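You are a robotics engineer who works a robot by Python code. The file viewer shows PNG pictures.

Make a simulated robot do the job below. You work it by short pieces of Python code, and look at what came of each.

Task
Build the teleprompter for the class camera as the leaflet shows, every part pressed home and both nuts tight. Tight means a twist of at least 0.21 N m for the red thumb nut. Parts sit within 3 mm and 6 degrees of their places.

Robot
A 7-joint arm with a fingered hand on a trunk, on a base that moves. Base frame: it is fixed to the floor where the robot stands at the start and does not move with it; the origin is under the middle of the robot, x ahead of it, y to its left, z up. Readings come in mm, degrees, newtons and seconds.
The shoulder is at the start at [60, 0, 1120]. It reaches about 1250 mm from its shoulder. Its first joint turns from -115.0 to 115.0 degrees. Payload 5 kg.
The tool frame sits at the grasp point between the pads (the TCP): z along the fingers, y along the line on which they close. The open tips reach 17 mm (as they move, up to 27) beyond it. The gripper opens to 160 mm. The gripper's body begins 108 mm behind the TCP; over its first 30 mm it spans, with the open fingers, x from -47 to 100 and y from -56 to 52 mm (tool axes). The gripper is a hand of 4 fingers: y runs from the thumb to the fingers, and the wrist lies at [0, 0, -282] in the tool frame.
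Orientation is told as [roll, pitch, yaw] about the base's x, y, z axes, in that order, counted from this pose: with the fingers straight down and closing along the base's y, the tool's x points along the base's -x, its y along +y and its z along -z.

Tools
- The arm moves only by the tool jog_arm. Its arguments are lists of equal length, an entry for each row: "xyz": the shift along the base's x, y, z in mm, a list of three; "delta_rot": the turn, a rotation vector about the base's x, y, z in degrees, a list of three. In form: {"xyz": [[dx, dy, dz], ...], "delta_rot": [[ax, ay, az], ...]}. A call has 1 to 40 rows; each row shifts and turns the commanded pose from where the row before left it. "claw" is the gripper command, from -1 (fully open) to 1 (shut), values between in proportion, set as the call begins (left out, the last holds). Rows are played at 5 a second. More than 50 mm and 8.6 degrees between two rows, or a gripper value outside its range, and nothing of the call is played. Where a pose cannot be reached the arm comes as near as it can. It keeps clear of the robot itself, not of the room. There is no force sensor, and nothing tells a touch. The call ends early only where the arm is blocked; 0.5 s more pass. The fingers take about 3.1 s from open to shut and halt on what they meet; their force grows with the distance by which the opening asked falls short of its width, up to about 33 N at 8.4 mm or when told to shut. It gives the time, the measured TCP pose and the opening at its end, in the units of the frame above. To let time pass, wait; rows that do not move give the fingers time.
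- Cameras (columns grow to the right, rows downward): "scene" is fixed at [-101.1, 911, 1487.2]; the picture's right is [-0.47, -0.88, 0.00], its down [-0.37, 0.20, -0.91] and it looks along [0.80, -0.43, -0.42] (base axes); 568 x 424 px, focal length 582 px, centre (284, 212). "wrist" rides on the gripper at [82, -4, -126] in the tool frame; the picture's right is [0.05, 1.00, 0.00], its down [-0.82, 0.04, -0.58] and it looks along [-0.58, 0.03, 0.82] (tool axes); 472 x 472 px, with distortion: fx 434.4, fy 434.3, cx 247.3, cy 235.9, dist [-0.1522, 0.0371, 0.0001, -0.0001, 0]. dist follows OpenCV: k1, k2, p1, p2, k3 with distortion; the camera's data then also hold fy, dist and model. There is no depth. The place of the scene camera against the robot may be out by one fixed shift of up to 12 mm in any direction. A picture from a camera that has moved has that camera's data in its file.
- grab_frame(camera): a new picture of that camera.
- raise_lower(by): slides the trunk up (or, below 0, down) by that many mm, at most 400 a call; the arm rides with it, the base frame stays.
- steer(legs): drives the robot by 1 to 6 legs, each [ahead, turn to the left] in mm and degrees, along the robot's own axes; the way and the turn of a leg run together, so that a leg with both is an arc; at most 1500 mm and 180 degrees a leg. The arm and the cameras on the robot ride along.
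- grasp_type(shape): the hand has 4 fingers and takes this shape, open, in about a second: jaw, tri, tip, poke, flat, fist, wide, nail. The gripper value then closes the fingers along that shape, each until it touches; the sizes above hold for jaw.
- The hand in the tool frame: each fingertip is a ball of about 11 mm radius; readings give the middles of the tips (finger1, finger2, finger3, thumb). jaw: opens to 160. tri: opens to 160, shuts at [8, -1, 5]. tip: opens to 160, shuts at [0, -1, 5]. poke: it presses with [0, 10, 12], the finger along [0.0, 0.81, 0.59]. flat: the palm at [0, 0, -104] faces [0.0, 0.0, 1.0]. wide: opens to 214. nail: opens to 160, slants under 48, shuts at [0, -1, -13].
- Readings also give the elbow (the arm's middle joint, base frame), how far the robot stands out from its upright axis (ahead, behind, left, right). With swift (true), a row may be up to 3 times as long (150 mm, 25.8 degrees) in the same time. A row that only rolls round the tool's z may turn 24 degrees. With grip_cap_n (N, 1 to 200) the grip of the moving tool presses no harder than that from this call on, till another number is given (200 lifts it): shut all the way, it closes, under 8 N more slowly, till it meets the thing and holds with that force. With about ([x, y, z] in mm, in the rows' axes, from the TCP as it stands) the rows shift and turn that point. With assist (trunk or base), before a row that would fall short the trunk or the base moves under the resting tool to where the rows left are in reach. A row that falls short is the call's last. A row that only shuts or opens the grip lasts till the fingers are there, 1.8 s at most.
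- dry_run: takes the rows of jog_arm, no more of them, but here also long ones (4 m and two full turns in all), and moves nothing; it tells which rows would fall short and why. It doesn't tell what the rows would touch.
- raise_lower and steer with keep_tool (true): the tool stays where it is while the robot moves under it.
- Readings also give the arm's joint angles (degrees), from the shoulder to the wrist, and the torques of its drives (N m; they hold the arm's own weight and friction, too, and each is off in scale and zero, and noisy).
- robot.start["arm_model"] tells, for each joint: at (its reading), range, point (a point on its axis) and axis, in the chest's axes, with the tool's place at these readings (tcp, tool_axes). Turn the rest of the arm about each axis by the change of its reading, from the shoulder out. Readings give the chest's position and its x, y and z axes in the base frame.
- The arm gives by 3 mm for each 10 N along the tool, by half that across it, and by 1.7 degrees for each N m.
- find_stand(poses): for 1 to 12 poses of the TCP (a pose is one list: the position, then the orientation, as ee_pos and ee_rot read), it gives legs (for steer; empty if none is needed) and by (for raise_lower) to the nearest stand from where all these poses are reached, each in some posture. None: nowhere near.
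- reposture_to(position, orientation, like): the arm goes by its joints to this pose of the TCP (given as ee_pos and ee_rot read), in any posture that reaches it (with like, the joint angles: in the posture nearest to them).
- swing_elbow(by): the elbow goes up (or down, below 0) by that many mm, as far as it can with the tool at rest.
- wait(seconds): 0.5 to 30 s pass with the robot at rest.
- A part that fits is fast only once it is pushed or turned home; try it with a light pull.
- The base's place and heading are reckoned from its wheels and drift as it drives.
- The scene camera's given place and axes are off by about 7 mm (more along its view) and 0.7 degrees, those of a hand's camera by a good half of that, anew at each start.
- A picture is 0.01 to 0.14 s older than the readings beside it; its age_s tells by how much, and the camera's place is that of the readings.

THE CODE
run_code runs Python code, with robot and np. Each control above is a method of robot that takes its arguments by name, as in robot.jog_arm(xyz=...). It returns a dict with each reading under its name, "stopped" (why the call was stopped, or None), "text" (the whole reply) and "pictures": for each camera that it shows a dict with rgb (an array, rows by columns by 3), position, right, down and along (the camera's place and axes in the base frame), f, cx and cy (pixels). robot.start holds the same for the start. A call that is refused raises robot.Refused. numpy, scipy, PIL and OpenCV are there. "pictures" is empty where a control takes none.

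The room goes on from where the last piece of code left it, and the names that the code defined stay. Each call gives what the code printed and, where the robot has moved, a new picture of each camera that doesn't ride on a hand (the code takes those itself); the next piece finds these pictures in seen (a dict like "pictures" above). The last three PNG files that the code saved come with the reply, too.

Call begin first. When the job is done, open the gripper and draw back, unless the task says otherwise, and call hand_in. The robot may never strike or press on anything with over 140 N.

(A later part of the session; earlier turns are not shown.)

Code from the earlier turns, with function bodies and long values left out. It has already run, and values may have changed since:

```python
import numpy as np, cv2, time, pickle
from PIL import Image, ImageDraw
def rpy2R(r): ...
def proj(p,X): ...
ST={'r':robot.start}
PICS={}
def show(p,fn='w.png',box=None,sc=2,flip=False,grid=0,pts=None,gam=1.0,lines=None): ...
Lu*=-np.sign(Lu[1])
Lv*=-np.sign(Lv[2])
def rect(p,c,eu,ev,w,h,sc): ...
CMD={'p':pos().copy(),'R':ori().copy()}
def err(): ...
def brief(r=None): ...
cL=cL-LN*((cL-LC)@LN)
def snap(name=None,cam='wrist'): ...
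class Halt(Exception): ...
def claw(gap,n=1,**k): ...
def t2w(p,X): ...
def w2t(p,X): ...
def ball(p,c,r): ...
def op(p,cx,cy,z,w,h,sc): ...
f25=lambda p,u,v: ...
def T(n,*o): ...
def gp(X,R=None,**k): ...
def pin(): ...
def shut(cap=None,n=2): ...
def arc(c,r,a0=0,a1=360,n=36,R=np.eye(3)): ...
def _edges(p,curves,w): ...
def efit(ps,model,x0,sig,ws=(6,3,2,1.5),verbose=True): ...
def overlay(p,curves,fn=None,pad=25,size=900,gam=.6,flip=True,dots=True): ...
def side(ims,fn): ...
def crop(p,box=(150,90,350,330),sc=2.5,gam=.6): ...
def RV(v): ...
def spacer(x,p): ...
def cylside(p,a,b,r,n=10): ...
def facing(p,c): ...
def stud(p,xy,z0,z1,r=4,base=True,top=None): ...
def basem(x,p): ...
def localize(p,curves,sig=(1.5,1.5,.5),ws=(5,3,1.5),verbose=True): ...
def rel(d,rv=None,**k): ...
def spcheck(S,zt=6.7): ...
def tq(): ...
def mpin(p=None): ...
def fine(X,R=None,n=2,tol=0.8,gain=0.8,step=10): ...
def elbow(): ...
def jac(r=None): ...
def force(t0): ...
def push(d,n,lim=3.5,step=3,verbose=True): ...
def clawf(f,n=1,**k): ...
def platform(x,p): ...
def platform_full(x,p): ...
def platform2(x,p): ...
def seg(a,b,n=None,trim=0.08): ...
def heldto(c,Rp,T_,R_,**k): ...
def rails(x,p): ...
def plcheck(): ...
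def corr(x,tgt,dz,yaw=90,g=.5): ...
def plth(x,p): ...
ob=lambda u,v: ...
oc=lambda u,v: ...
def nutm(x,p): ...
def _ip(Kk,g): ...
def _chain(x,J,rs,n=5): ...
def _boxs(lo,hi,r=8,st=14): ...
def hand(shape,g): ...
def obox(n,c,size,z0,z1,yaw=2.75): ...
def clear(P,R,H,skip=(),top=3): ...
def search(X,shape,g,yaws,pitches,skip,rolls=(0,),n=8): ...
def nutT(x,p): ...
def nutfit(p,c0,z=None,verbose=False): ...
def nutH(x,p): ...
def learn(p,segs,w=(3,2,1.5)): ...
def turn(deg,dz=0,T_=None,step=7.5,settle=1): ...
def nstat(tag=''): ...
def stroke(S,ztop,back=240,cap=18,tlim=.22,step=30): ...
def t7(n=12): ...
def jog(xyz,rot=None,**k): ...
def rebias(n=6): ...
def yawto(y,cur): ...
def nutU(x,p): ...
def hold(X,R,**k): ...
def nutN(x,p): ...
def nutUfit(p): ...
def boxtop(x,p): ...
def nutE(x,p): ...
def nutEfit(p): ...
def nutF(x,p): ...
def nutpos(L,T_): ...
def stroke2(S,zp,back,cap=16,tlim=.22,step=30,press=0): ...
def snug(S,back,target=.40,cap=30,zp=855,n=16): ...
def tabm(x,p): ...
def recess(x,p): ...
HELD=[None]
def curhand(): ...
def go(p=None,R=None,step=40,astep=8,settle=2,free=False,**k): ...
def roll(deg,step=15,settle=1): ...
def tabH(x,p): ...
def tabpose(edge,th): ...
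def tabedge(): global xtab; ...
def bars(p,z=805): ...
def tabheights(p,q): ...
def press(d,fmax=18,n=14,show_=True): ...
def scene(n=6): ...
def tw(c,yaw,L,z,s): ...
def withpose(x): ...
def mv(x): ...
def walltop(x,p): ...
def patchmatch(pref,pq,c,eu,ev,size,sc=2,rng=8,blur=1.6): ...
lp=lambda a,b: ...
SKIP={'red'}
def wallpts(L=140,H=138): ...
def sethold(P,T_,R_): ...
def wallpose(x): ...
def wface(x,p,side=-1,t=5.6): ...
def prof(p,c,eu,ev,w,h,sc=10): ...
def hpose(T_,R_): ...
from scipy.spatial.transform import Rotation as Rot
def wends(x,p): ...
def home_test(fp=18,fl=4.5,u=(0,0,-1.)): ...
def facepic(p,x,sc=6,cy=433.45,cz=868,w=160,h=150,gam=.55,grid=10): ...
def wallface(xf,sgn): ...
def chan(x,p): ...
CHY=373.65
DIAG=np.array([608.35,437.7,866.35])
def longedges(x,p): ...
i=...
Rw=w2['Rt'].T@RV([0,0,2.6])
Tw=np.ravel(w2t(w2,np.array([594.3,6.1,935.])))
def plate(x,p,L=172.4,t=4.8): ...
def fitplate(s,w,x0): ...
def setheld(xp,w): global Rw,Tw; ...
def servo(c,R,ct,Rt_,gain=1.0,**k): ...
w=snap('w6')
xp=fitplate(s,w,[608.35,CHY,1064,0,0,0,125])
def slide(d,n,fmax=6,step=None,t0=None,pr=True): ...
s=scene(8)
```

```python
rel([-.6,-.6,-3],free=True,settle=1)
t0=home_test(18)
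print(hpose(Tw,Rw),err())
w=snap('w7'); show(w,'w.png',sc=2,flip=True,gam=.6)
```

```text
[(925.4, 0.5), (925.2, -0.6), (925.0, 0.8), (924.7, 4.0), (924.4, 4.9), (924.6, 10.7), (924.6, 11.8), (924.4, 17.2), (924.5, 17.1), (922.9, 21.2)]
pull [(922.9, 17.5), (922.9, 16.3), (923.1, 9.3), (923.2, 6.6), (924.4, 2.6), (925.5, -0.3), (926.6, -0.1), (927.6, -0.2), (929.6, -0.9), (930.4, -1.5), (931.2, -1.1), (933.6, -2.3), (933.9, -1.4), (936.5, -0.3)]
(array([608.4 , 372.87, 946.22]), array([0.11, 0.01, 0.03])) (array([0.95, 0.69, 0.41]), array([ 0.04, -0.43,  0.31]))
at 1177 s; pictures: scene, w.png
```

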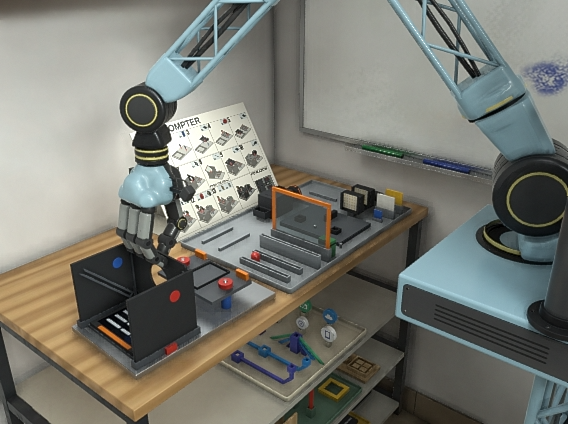

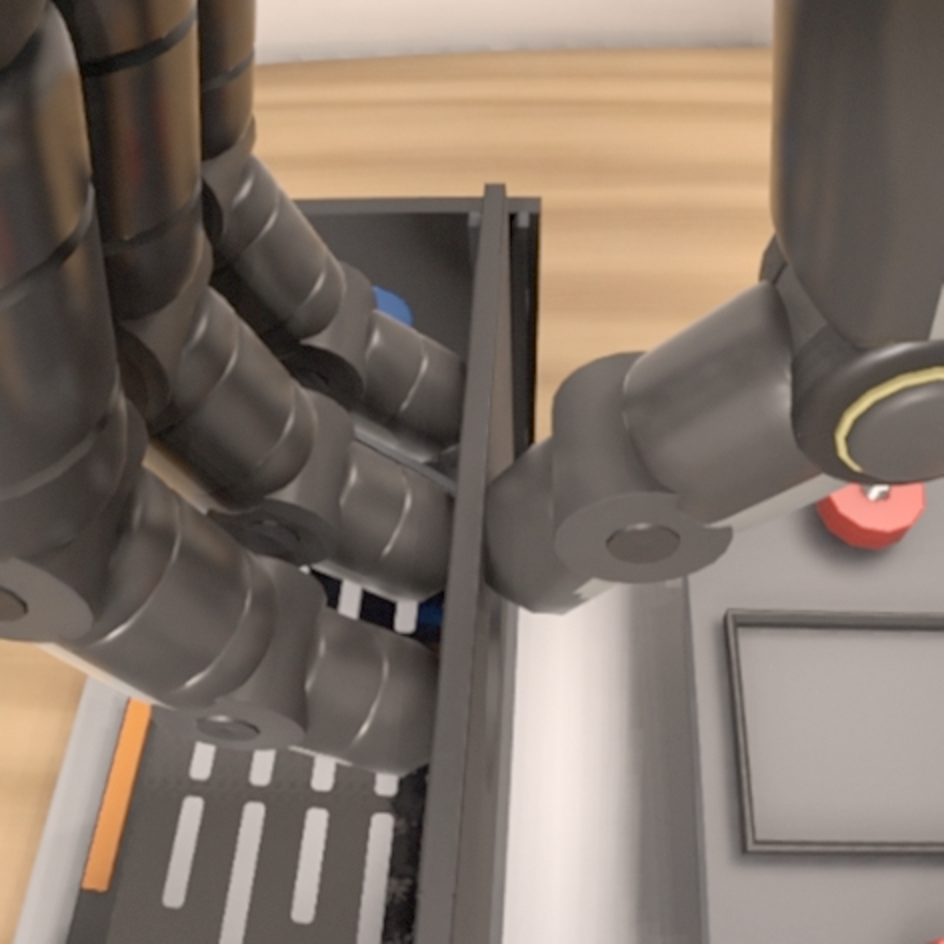

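```python
shut(40,2)
rel([0,0.4,-9],free=True,step=4,settle=2); t0=tq(); print(mpin())
for i in range(14):
    rel([0,0,-1.5],free=True,settle=1); f=force(t0)[:3]; print(mpin().round(1),f.round(1))
    if f[2]>32: break
jog([[0,0,0]]*4)
w=snap('w8'); side([crop(PICS['w7'],(160,20,320,400),2.5), crop(w,(160,20,320,400),2.5)],'w.png')
out=[]
for j in range(i+3):
    rel([0,0,1.5],free=True,settle=1); f=force(t0)[2]; out.append((round(float(mpin()[2]),1),round(float(f),1)))
    if f<-5: break
print(out)
```

```text
[607.87 375.19 926.87]
[608.6 374.3 926.1] [-0.1  0.   0.6]
[608.  374.9 924.8] [-0.5  0.3 -0.3]
[608.1 375.  924.8] [-1.2 -0.7  1.4]
[608.1 375.  924.4] [-1.6 -0.6  5.6]
[607.5 375.  924.5] [-1.3 -0.7  8.5]
[607.  374.8 924.4] [-1.4 -1.2 11.1]
[607.  374.8 924.2] [-1.8 -1.8 16.7]
[607.8 375.2 924.5] [-0.7 -3.4 17.3]
Traceback (most recent call last):
  File "code159", line 5, in <module>
    rel([0,0,-1.5],free=True,settle=1); f=force(t0)[:3]; print(mpin().round(1),f.round(1))
    ~~~^^^^^^^^^^^^^^^^^^^^^^^^^^^^^^^
  File "code29", line 9, in rel
    return gp(pin()+np.array(d,float),R,**k)
  File "code25", line 7, in gp
    return go(np.array(X,float)-R@PIN,R,**k)
  File "code106", line 30, in go
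    if settle and np.linalg.norm(err()[0])>9: raise Halt('pose off by %s'%err()[0])
                                              ^^^^^^^^^^^^^^^^^^^^^^^^^^^^^^^^^^^^^
Halt: pose off by [-0.44  0.57 10.11]
at 1184 s; pictures: scene
```

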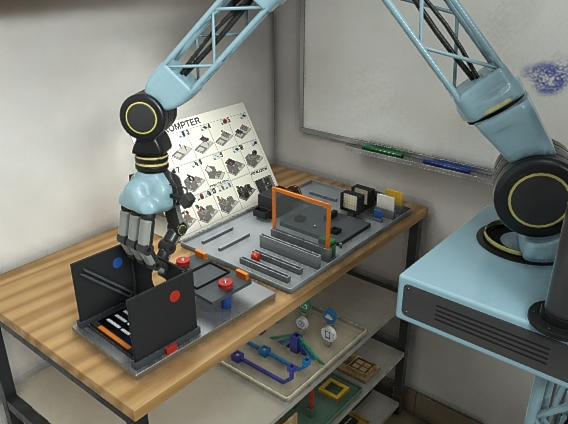

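```python
def mv(d,settle=1):
    jog([list(d)]+[[0,0,0]]*settle)
print(force(t0)[:3])
for i in range(3):
    mv([0,0,-1.5]); f=force(t0)[:3]; print(mpin().round(1),f.round(1),err()[0])
    if f[2]>30: break
jog([[0,0,0]]*3)
w=snap('w8'); side([crop(PICS['w7'],(160,20,320,400),2.5), crop(w,(160,20,320,400),2.5)],'w.png')
out=[]
for j in range(12):
    mv([0,0,1.5]); f=force(t0)[2]; out.append((round(float(mpin()[2]),1),round(float(f),1)))
    if f<-5 or mpin()[2]>926.5: break
print(out,err())
```

```text
[-1.55 -2.31 23.02]
[608.8 376.4 924.2] [-2.  -3.7 26.7] [ 1.53  2.85 11.61]
[608.9 376.3 924.2] [-1.8 -3.4 29.1] [ 1.63  2.81 13.01]
[607.7 376.  923.4] [-2.1 -3.7 33.6] [ 1.63  2.81 14.31]
[(923.5, 30.4), (923.5, 26.3), (923.6, 24.3), (923.7, 20.4), (924.1, 16.2), (924.2, 13.8), (924.4, 9.0), (924.5, 5.7), (924.2, 3.9), (924.2, -0.6), (925.4, -2.0), (928.1, 1.1)] (array([0.72, 1.75, 0.41]), array([-0.37, -0.24,  0.22]))
at 1192 s; pictures: scene, w.png
```

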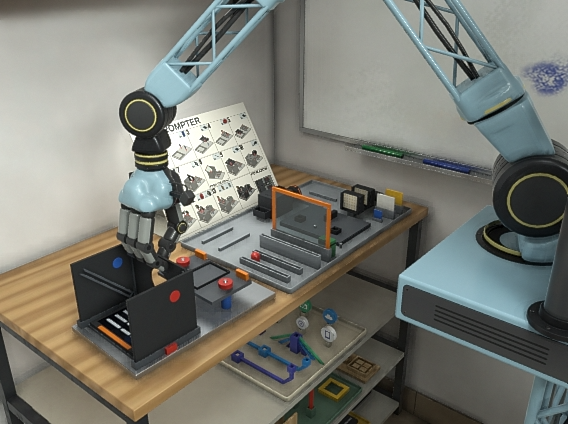

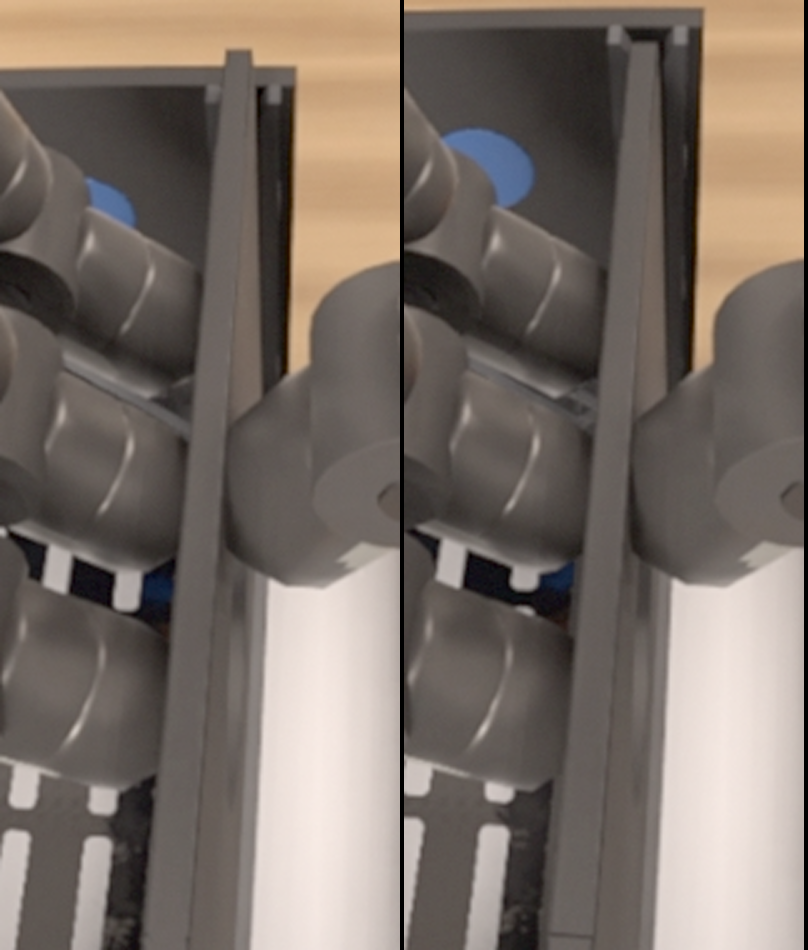

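```python
mv([0,0,-3]); mv([0,0,-2.5]); print(force(t0)[:3],mpin()); mv([0,0,2])
claw(24,3); HELD[0]=None
rel([0,0,45],free=True)
obox('back',(608.35,CHY),(172.4,5),808,934.3,yaw=0); SKIP.clear()
w=snap('w8'); show(w,'w.png',sc=2,flip=True,gam=.6)
xw=efit(w,longedges,[608.35,CHY,934.3,166,4.6,0],[.1,2,.1,.1,.2,.5],ws=(4,3,2))
im=rect(PICS['LF0_-35'],cL+Lu*(-40)+Lv*0,Lu,Lv,130,110,8); Image.fromarray(im).save('w2.png')
```

```text
[-1.4  -1.56  5.22] [608.27 374.96 923.99]
fit [608.35 372.47 934.3  166.     5.38  -0.44] med|res| 0.27 px, n 45/48
at 1197 s; pictures: scene, w.png, w2.png
```

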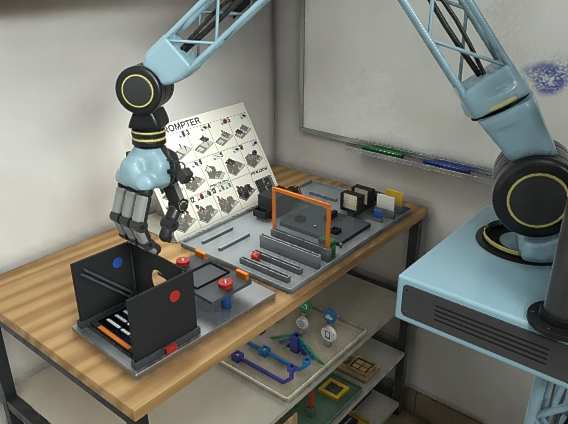

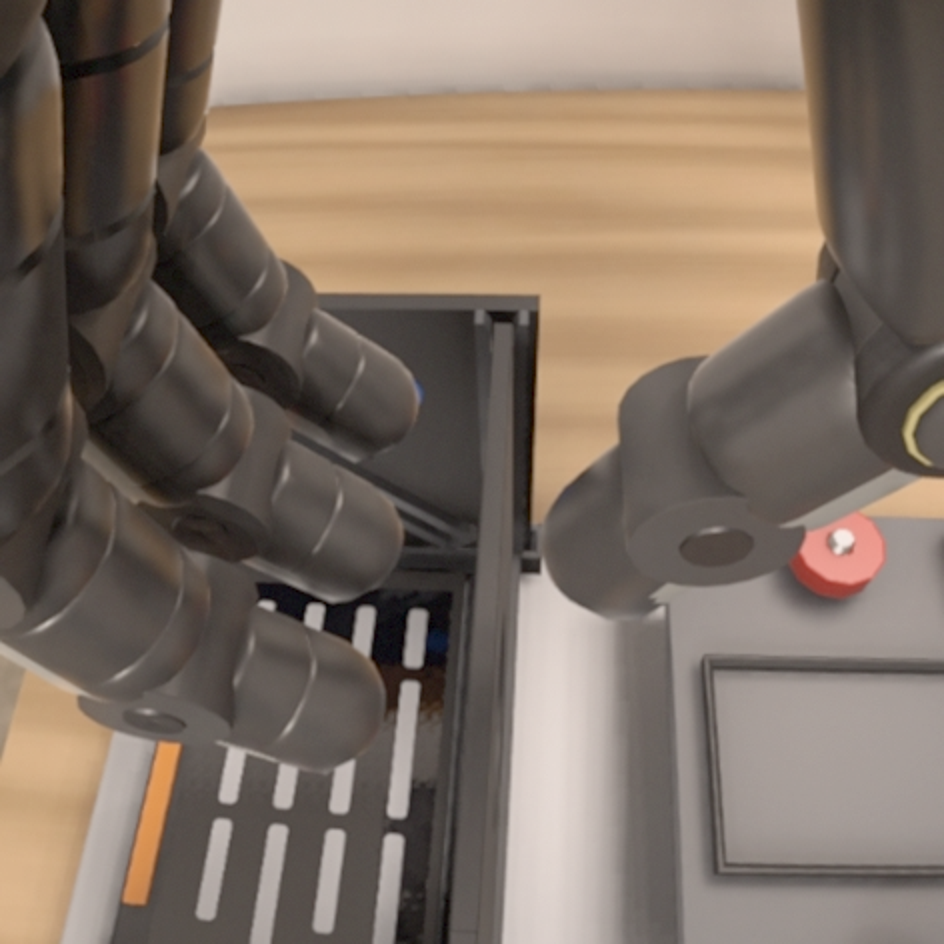

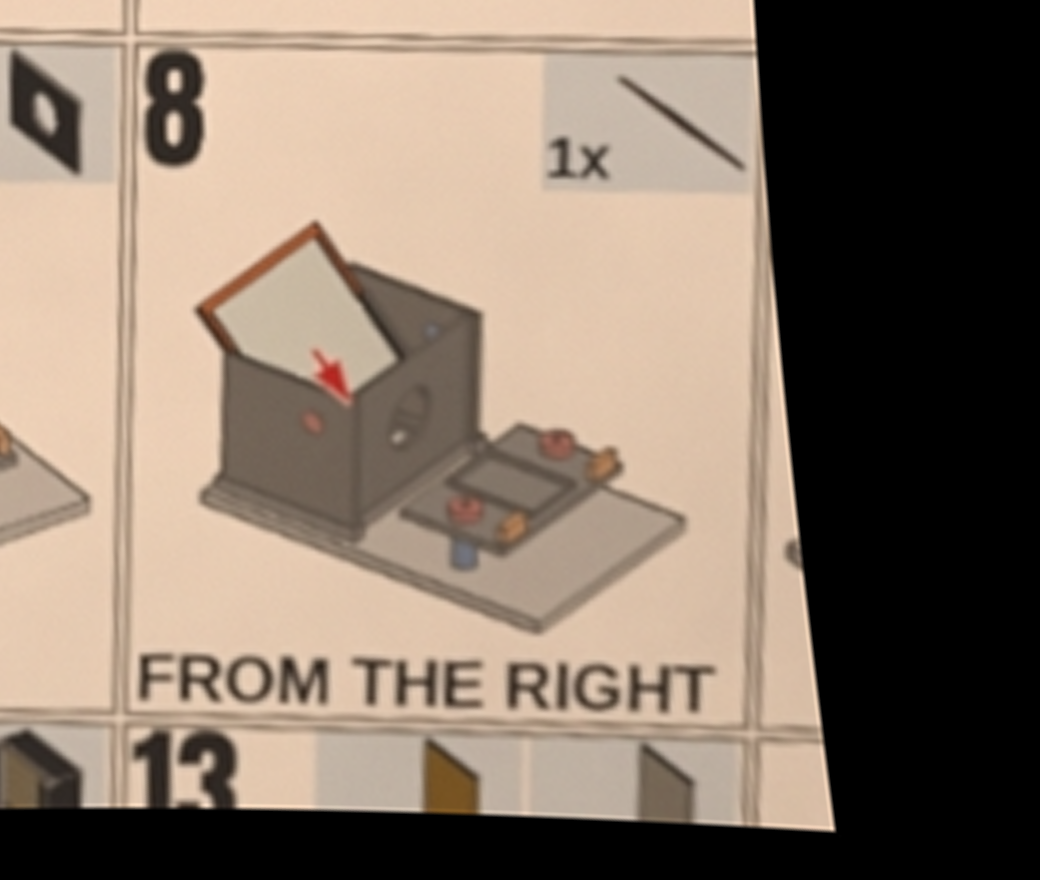

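```python
ex=RV([0,0,2.75])@np.array([1.,0,0]); c=np.array([597.6,-36.8,880.])
L=[]
for k,p in PICS.items():
    if p.get('cam')!='wrist': continue
    d=c-p['position']; q=proj(p,c)[0]
    if d@p['along']>0 and 30<q[0]<440 and 30<q[1]<440 and abs(d[1])/np.linalg.norm(d)>.25: L.append((k,round(d[1]/np.linalg.norm(d),2),int(np.linalg.norm(d))))
print(L)
L.sort(key=lambda a:a[1]); ks=[L[0][0],L[1][0],L[-1][0],L[-2][0]]; print(ks)
side([(255*(rect(PICS[k],c,ex,np.array([0,0,-1.]),200,150,2.4)/255.)**.7).astype(np.uint8) for k in ks],'w.png')
```

```text
[('T60', np.float64(-0.44), 295), ('K4', np.float64(0.41), 389), ('K11', np.float64(-0.31), 393), ('Y0', np.float64(-0.54), 344), ('Y1', np.float64(-0.39), 303), ('Y2', np.float64(-0.25), 300), ('Y3', np.float64(-0.26), 303), ('Y11', np.float64(0.37), 304), ('g2', np.float64(0.94), 172), ('Z1', np.float64(-0.28), 301), ('Z2', np.float64(0.33), 284), ('w1', np.float64(-0.42), 182), ('w9', np.float64(-0.32), 236), ('w9b', np.float64(-0.33), 222), ('H0', np.float64(-0.87), 503)]
['H0', 'Y0', 'g2', 'K4']
at 1197 s; pictures: w.png
```

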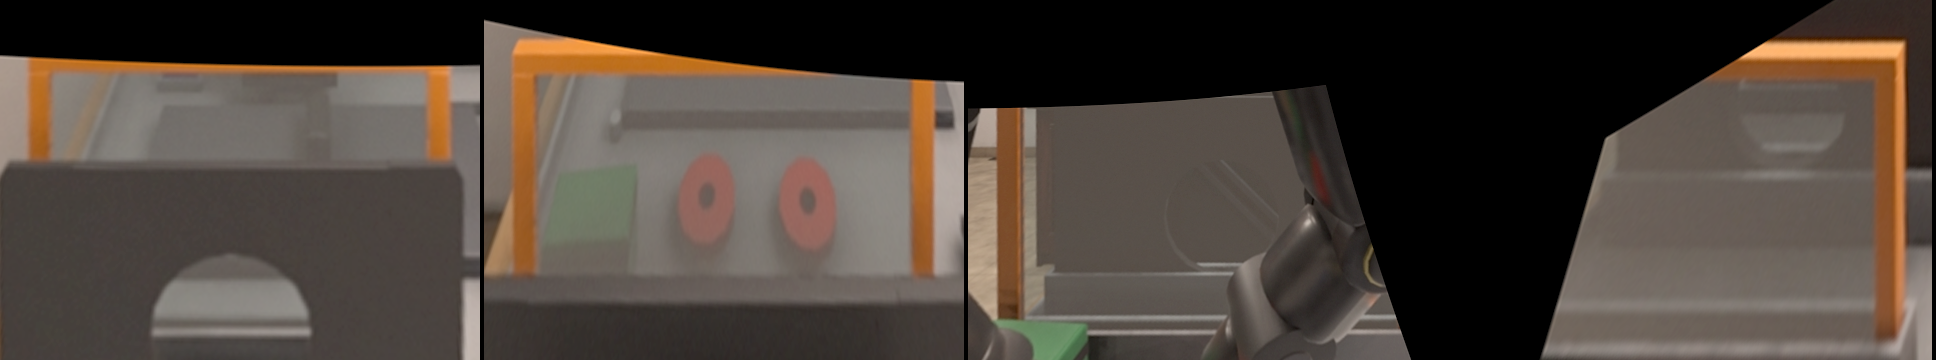

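```python
SKIP.clear(); SKIP.add('glass')
Rg=rpy2R([4,0.2,2.5]); G=np.array([597.6,-36.8,888])
gp([600,200,1000],Rg,settle=0); gp(G+[0,0,72],Rg)
w=snap('w1'); xg=efit(w,walltop,[597.6,-36.8,932.7,174,5,2.7],[1,2,.1,.1,.2,.5],ws=(5,3,2)); print(mpin(),w2t(w,xg[:3]))
show(w,'w.png',sc=2,flip=True,gam=.7)
```

```text
fit [599.4  -36.78 932.7  174.     4.7    2.85] med|res| 0.11 px, n 47/58
[598.47 -36.41 961.96] [-0.93 -2.4  34.16]
at 1200 s; pictures: scene, w.png
```

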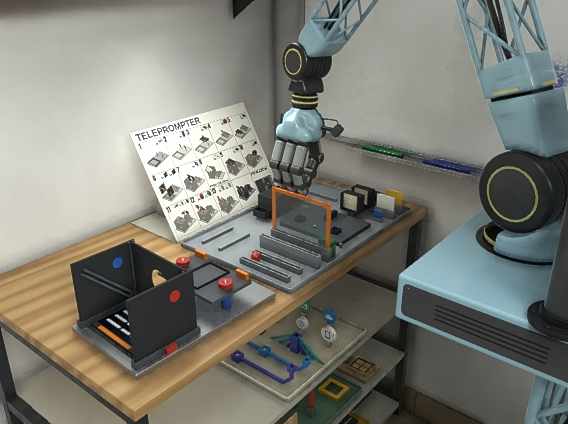

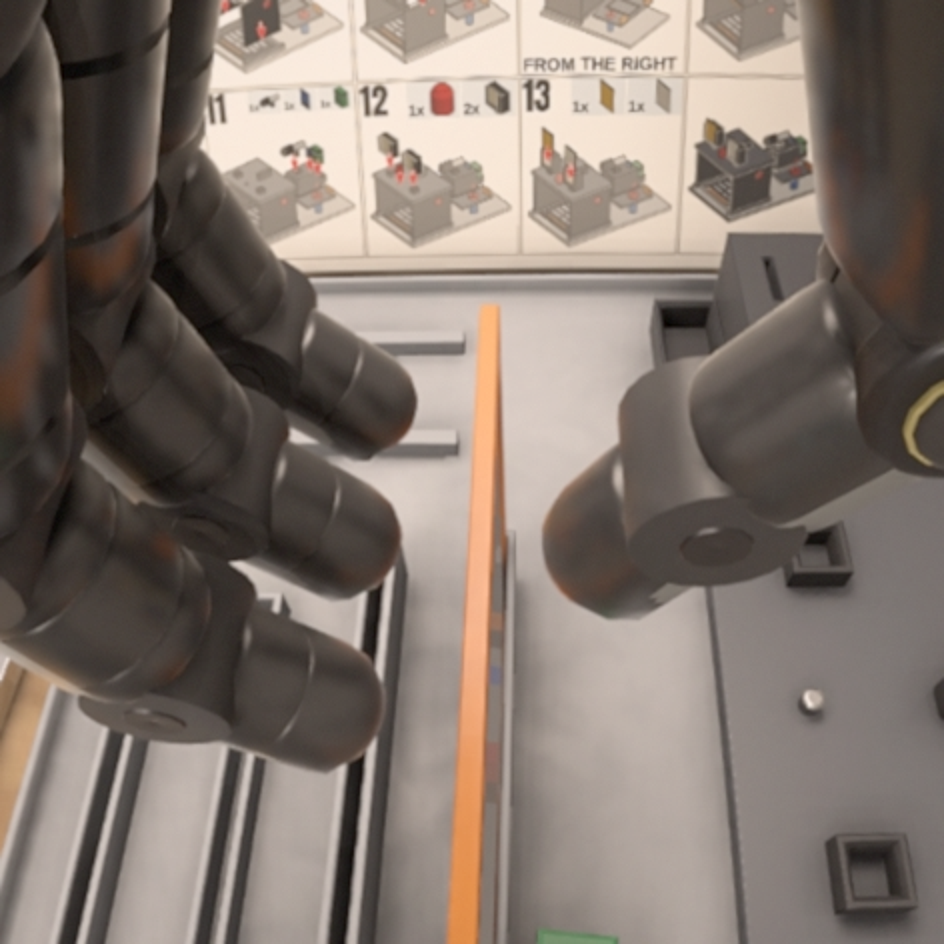

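```python
G=np.array([598,-37.2,888]); t0=tq()
for dz in (50,35,15,0):
    gp(G+[0,0,dz],step=8); f=force(t0)[:3]; print(mpin(),f.round(1))
    if np.linalg.norm(f)>6: raise Halt('touch')
claw(12,2); t0=tq(); shut(25,3); print(brief(), force(t0)[:3].round(1), ST['r']['fingertips'])
w2=snap('w2'); xg=efit(w2,walltop,[598,-36.8,932.7,174,4.8,2.7],[1,2,.1,.1,.2,.5],ws=(6,4,2))
Rw=w2['Rt'].T@RV([0,0,xg[5]]); Tw=np.ravel(w2t(w2,xg[:3])); print(Tw)
t0=tq()
for i in range(4):
    rel([0,0,10],step=5,settle=1); print(mpin(),force(t0)[:3].round(1))
rel([0,10,50],step=15)
w=snap('w3'); side([crop(w2,(160,20,320,420),2.3), crop(w,(160,20,320,420),2.3)],'w.png')
s=scene(8); show(s,'s.png',box=(230,130,350,250),sc=8,gam=.7)
```

```text
[598.56 -36.07 939.26] [-0.3 -0.5  0.8]
[598.98 -36.26 924.26] [ 0.5 -1.   0.9]
[599.14 -36.44 903.87] [ 0.7 -0.6 -0.8]
[598.75 -36.19 889.12] [ 1.3 -1.2  0.1]
t 1207.5 pos [599.16 -36.91 894.  ] rpy [3.8 0.1 2.9] gap 0.0 err [1.13 0.64 1.01] [-0.2  -0.11  0.4 ] 
None [ 0.  -0.2  0. ] [[29.8, 8.1, 5.3], [0.3, 8.6, 5.6], [-30.1, 7.6, 6.0], [0.0, -11.1, 3.0]]
fit [602.28 -37.13 932.7  174.     4.82   2.85] med|res| 0.20 px, n 50/58
[ -3.34   1.8  -38.8 ]
[599.95 -35.4  898.92] [-0.1 -0.1  0.6]
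[599.03 -36.69 908.97] [-1.1  0.1  0.7]
[599.19 -35.19 919.47] [-0.6 -0.   0.9]
[598.54 -36.73 927.87] [-1.2 -0.7 -0.5]
at 1212 s; pictures: scene, w.png, s.png
```

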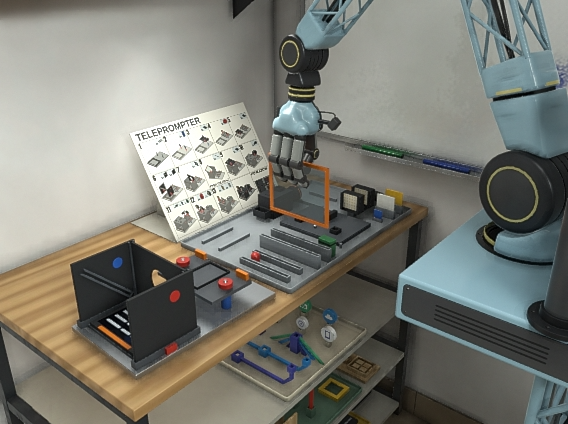

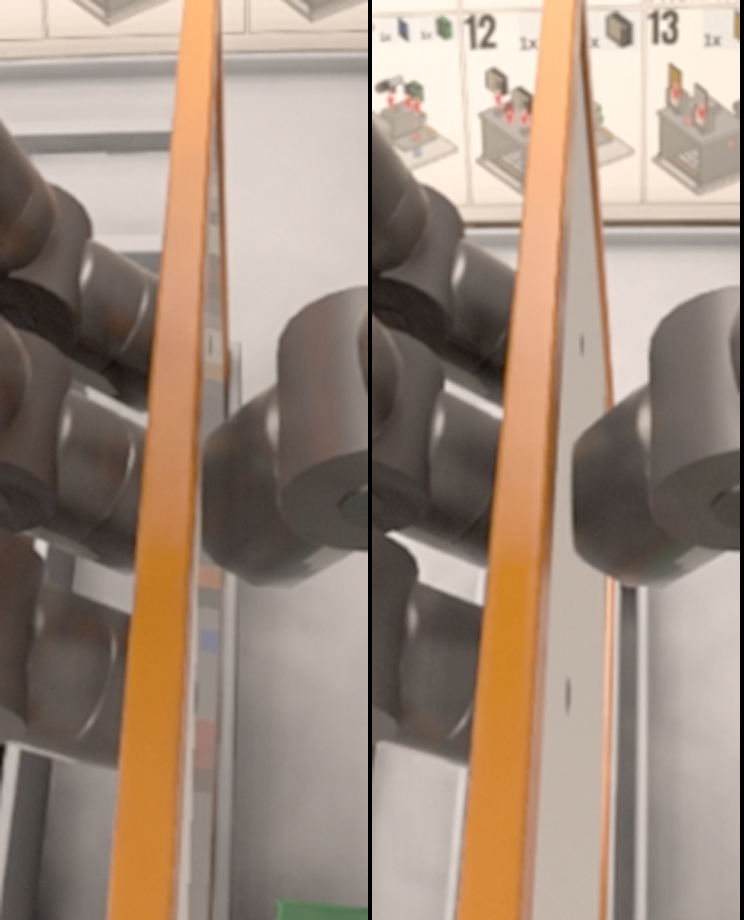

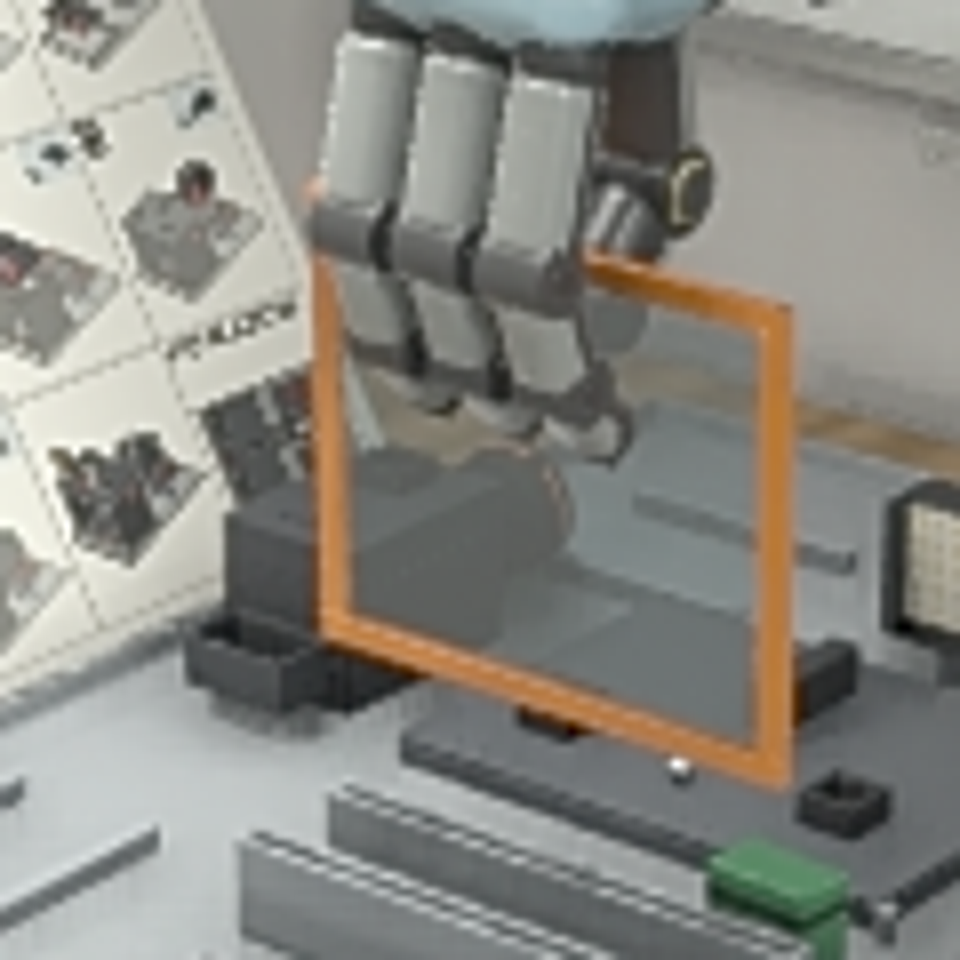

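```python
def glass(x,p,L=174.,t=4.8):
    c,R=wallpose(x); H=x[6]; W=lambda a,b,h:c+R@np.array([a*L/2,b*t/2,-h*H])
    v=R.T@(p['position']-W(0,0,.5)); sd=1 if v[1]>0 else -1
    if p['cam']=='scene':
        return [seg(W(-1,sd,1),W(1,sd,1),24),seg(W(-1,-sd,0.03),W(-1,-sd,.97),20),seg(W(1,sd,0.3),W(1,sd,.97),14),seg(W(-1,-sd,0),W(-.5,-sd,0),10)]
    return [seg(W(-.55,1,0),W(.9,1,0),30),seg(W(-.55,-1,0),W(.5,-1,0),16),seg(W(-.9,-1,1),W(.2,-1,1),16),seg(W(1,-1,.15),W(1,-1,.7),12)]
sethold(wallpts(174,148),Tw,Rw)
rel([0,30,110])
heldto([608.35,300,1150],RV([0,0,0]),Tw,Rw,settle=0)
heldto([608.35,560,1130],RV([0,0,0]),Tw,Rw,settle=3)
print(hpose(Tw,Rw))
s=scene(8); w=snap('w5'); show(w,'w.png',sc=2,flip=True,gam=.6)
x0=np.r_[np.ravel(t2w(w,Tw))+[-3,3,0],0,-4,0,147.5]
xp=efit([s,w],glass,x0,[3,3,3,2,2,1.5,2],ws=(5,3,2,1.5))
overlay(s,glass(xp,s),'s.png',size=900,pad=25); overlay(w,glass(xp,w),'w2.png',size=1100)
```

```text
(array([ 609.4 ,  559.39, 1130.23]), array([ 0.08, -0.15,  0.28]))
fit [ 606.93  561.75 1130.87    0.21   -2.64    0.68  148.85] med|res| 0.18 px, n 137/142
at 1218 s; pictures: scene, w.png, s.png, w2.png
```

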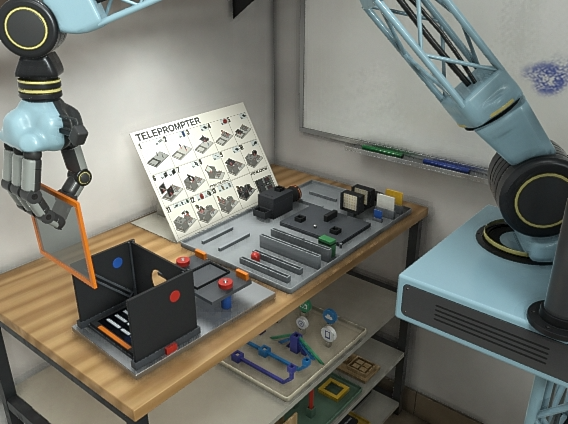

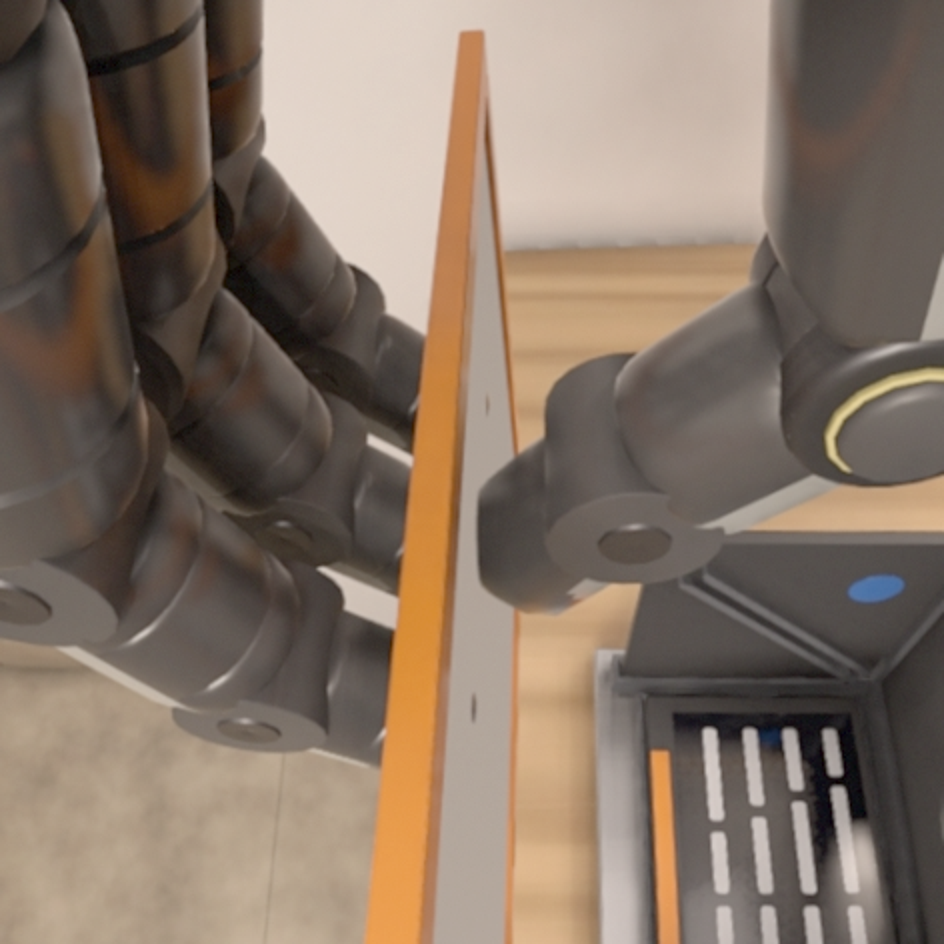

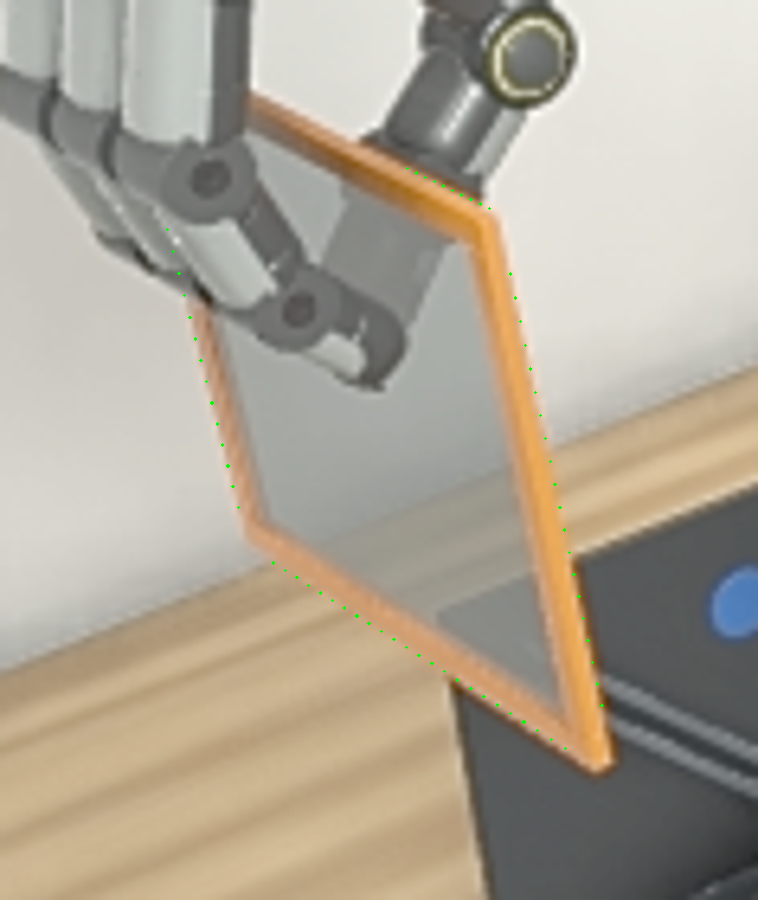

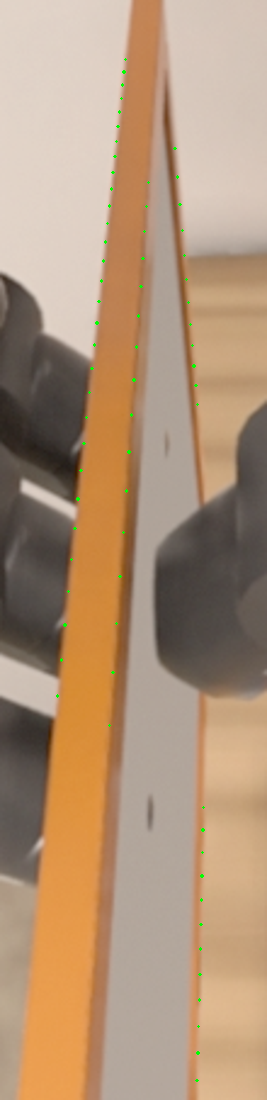

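```python
def glass(x,p,L=174.,t=4.8):
    c,R=wallpose(x); H=x[6]; L=x[7] if len(x)>7 else L; W=lambda a,b,h:c+R@np.array([a*L/2,b*t/2,-h*H])
    v=R.T@(p['position']-W(0,0,.5)); sd=1 if v[1]>0 else -1
    if p['cam']=='scene':
        sa=1 if v[0]<0 else -1
        return [seg(W(-1,sd,1),W(1,sd,1),24),seg(W(-1,-sd*sa,0.03),W(-1,-sd*sa,.97),20),seg(W(1,sd*sa,0.3),W(1,sd*sa,.97),14),seg(W(-1,-sd,0),W(-.6,-sd,0),10)]
    return [seg(W(-.55,1,0),W(.9,1,0),30),seg(W(-.55,-1,0),W(.5,-1,0),16),seg(W(-.9,-1,1),W(.2,-1,1),16),seg(W(1,-1,.15),W(1,-1,.7),12),seg(W(1,-1,0),W(1,1,0),8,.25)]
def xof(c,R):
    a=Rot.from_matrix(R).as_euler('ZXY',degrees=True); return np.r_[c,a]
xp=efit([s,w],glass,np.r_[xp,174],[3,3,3,2,2,1.5,2,1],ws=(4,3,2,1.5)); setheld(xp,w)
HG=[(Tw.copy(),Rw.copy())]; ims=[]
for c,yaw in (([608,400,1130],20),([608,330,1110],35),([620,480,1120],35)):
    heldto(c,RV([0,0,yaw]),Tw,Rw,settle=3)
    s=scene(8); w=snap('w5')
    xp=efit([s,w],glass,np.r_[xof(np.ravel(t2w(w,Tw)),w['Rt']@Rw),148,174],[3,3,3,2,2,1.5,2,1],ws=(4,3,2,1.5)); setheld(xp,w); HG.append((Tw.copy(),Rw.copy()))
    print('bottom in tool',Tw+Rw@[0,0,-xp[6]]); ims.append(overlay(s,glass(xp,s),None,size=700,pad=10))
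for i,im in enumerate(ims): Image.fromarray(im).save('g%d.png'%i)
```

```text
fit [ 606.07  561.55 1132.04    0.04   -2.56   -0.12  150.14  173.93] med|res| 0.14 px, n 146/150
held [ -0.74   4.02 -40.07] [ 173.47    0.03 -179.69]
fit [ 606.84  400.1  1131.68   20.49   -0.46   -0.29  149.9   174.23] med|res| 0.15 px, n 145/150
held [  1.01   4.11 -40.93] [ 173.19    0.01 -179.6 ]
bottom in tool [  1.1  -13.65 107.91]
fit [ 607.76  329.56 1111.08   35.1    -0.1    -0.34  149.36  174.12] med|res| 0.13 px, n 146/150
held [  1.52   4.1  -41.15] [ 173.17    0.07 -179.6 ]
bottom in tool [  1.46 -13.68 107.14]
fit [ 621.18  481.24 1119.51   35.05   -0.16   -0.03  149.47  174.16] med|res| 0.14 px, n 144/150
held [  0.61   4.16 -40.93] [ 173.14   -0.06 -179.59]
bottom in tool [  0.89 -13.69 107.48]
at 1222 s; pictures: scene, g0.png, g1.png, g2.png
```

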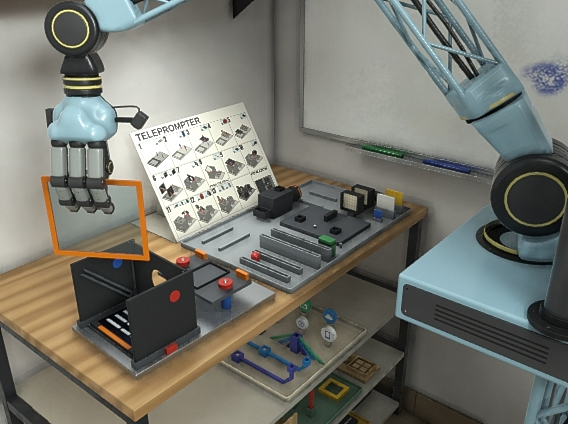

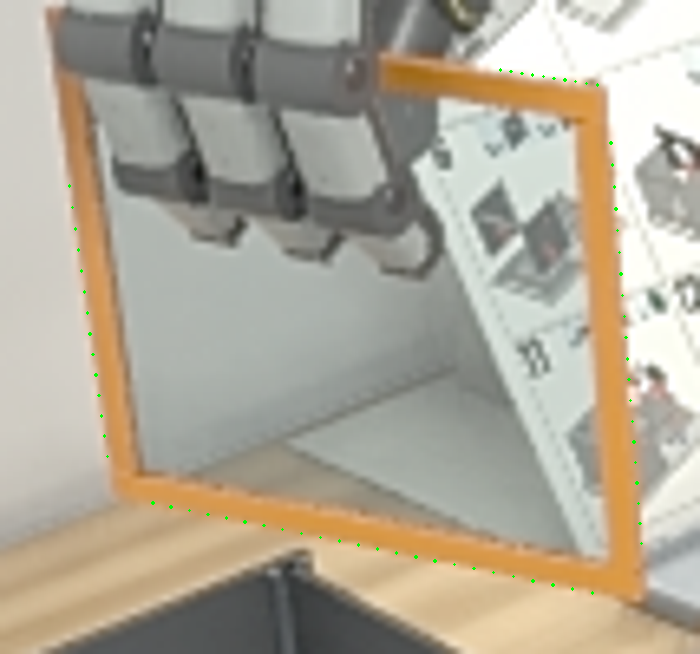

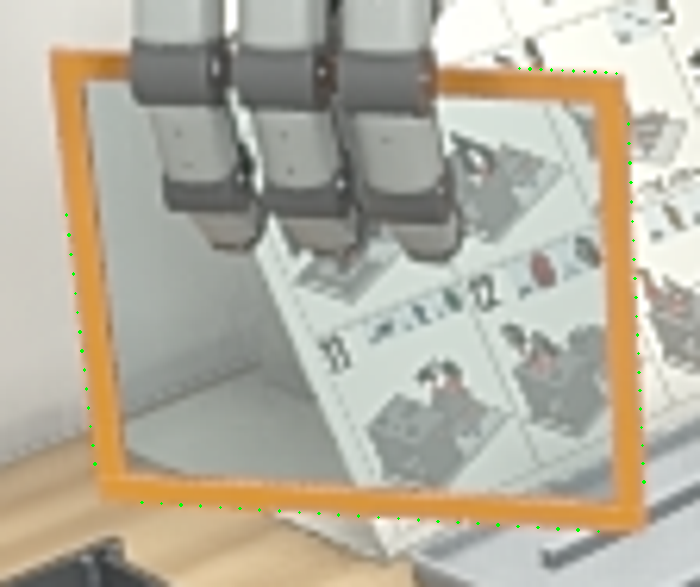

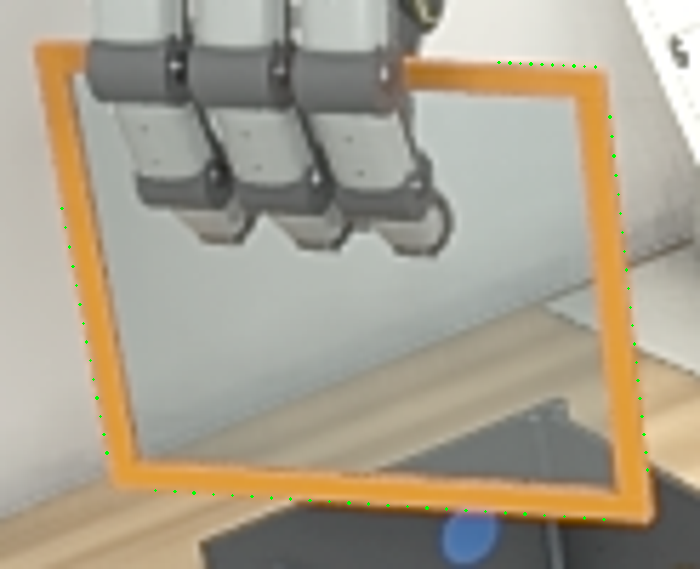

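```python
Tw=np.mean([h[0] for h in HG[1:]],0); Rw=Rot.from_matrix([h[1] for h in HG[1:]]).mean().as_matrix(); GH=149.3
sethold(wallpts(174,149),Tw,Rw)
U45=np.array([0,1,1.])/2**.5; N45=np.array([0,-1,1.])/2**.5; R45=RV([-45,0,0])
heldto([608.35,600,1130],RV([0,0,0]),Tw,Rw,settle=0)
heldto(DIAG+U45*(GH+125)+[0,0,25],R45,Tw,Rw,settle=0)
heldto(DIAG+U45*(GH+110),R45,Tw,Rw,settle=3,step=15)
print(brief(),hpose(Tw,Rw))
s=scene(8); w=snap('w5')
x0=np.r_[xof(np.ravel(t2w(w,Tw)),w['Rt']@Rw),GH,174]
show(w,'w.png',sc=2,flip=True,gam=.6); overlay(w,glass(x0,w),'w2.png',size=1100)
show(s,'s.png',box=(0,180,160,330),sc=6,gam=.7)
```

```text
t 1226.7 pos [ 608.76  593.07 1022.2 ] rpy [-36.1   0.4   0.7] gap 0.0 err [-0.66  0.59  2.19] [2.06 0.16 0.38] 
None (array([ 607.59,  620.55, 1052.91]), array([-42.93,   0.15,   0.38]))
at 1227 s; pictures: scene, w.png, w2.png, s.png
```

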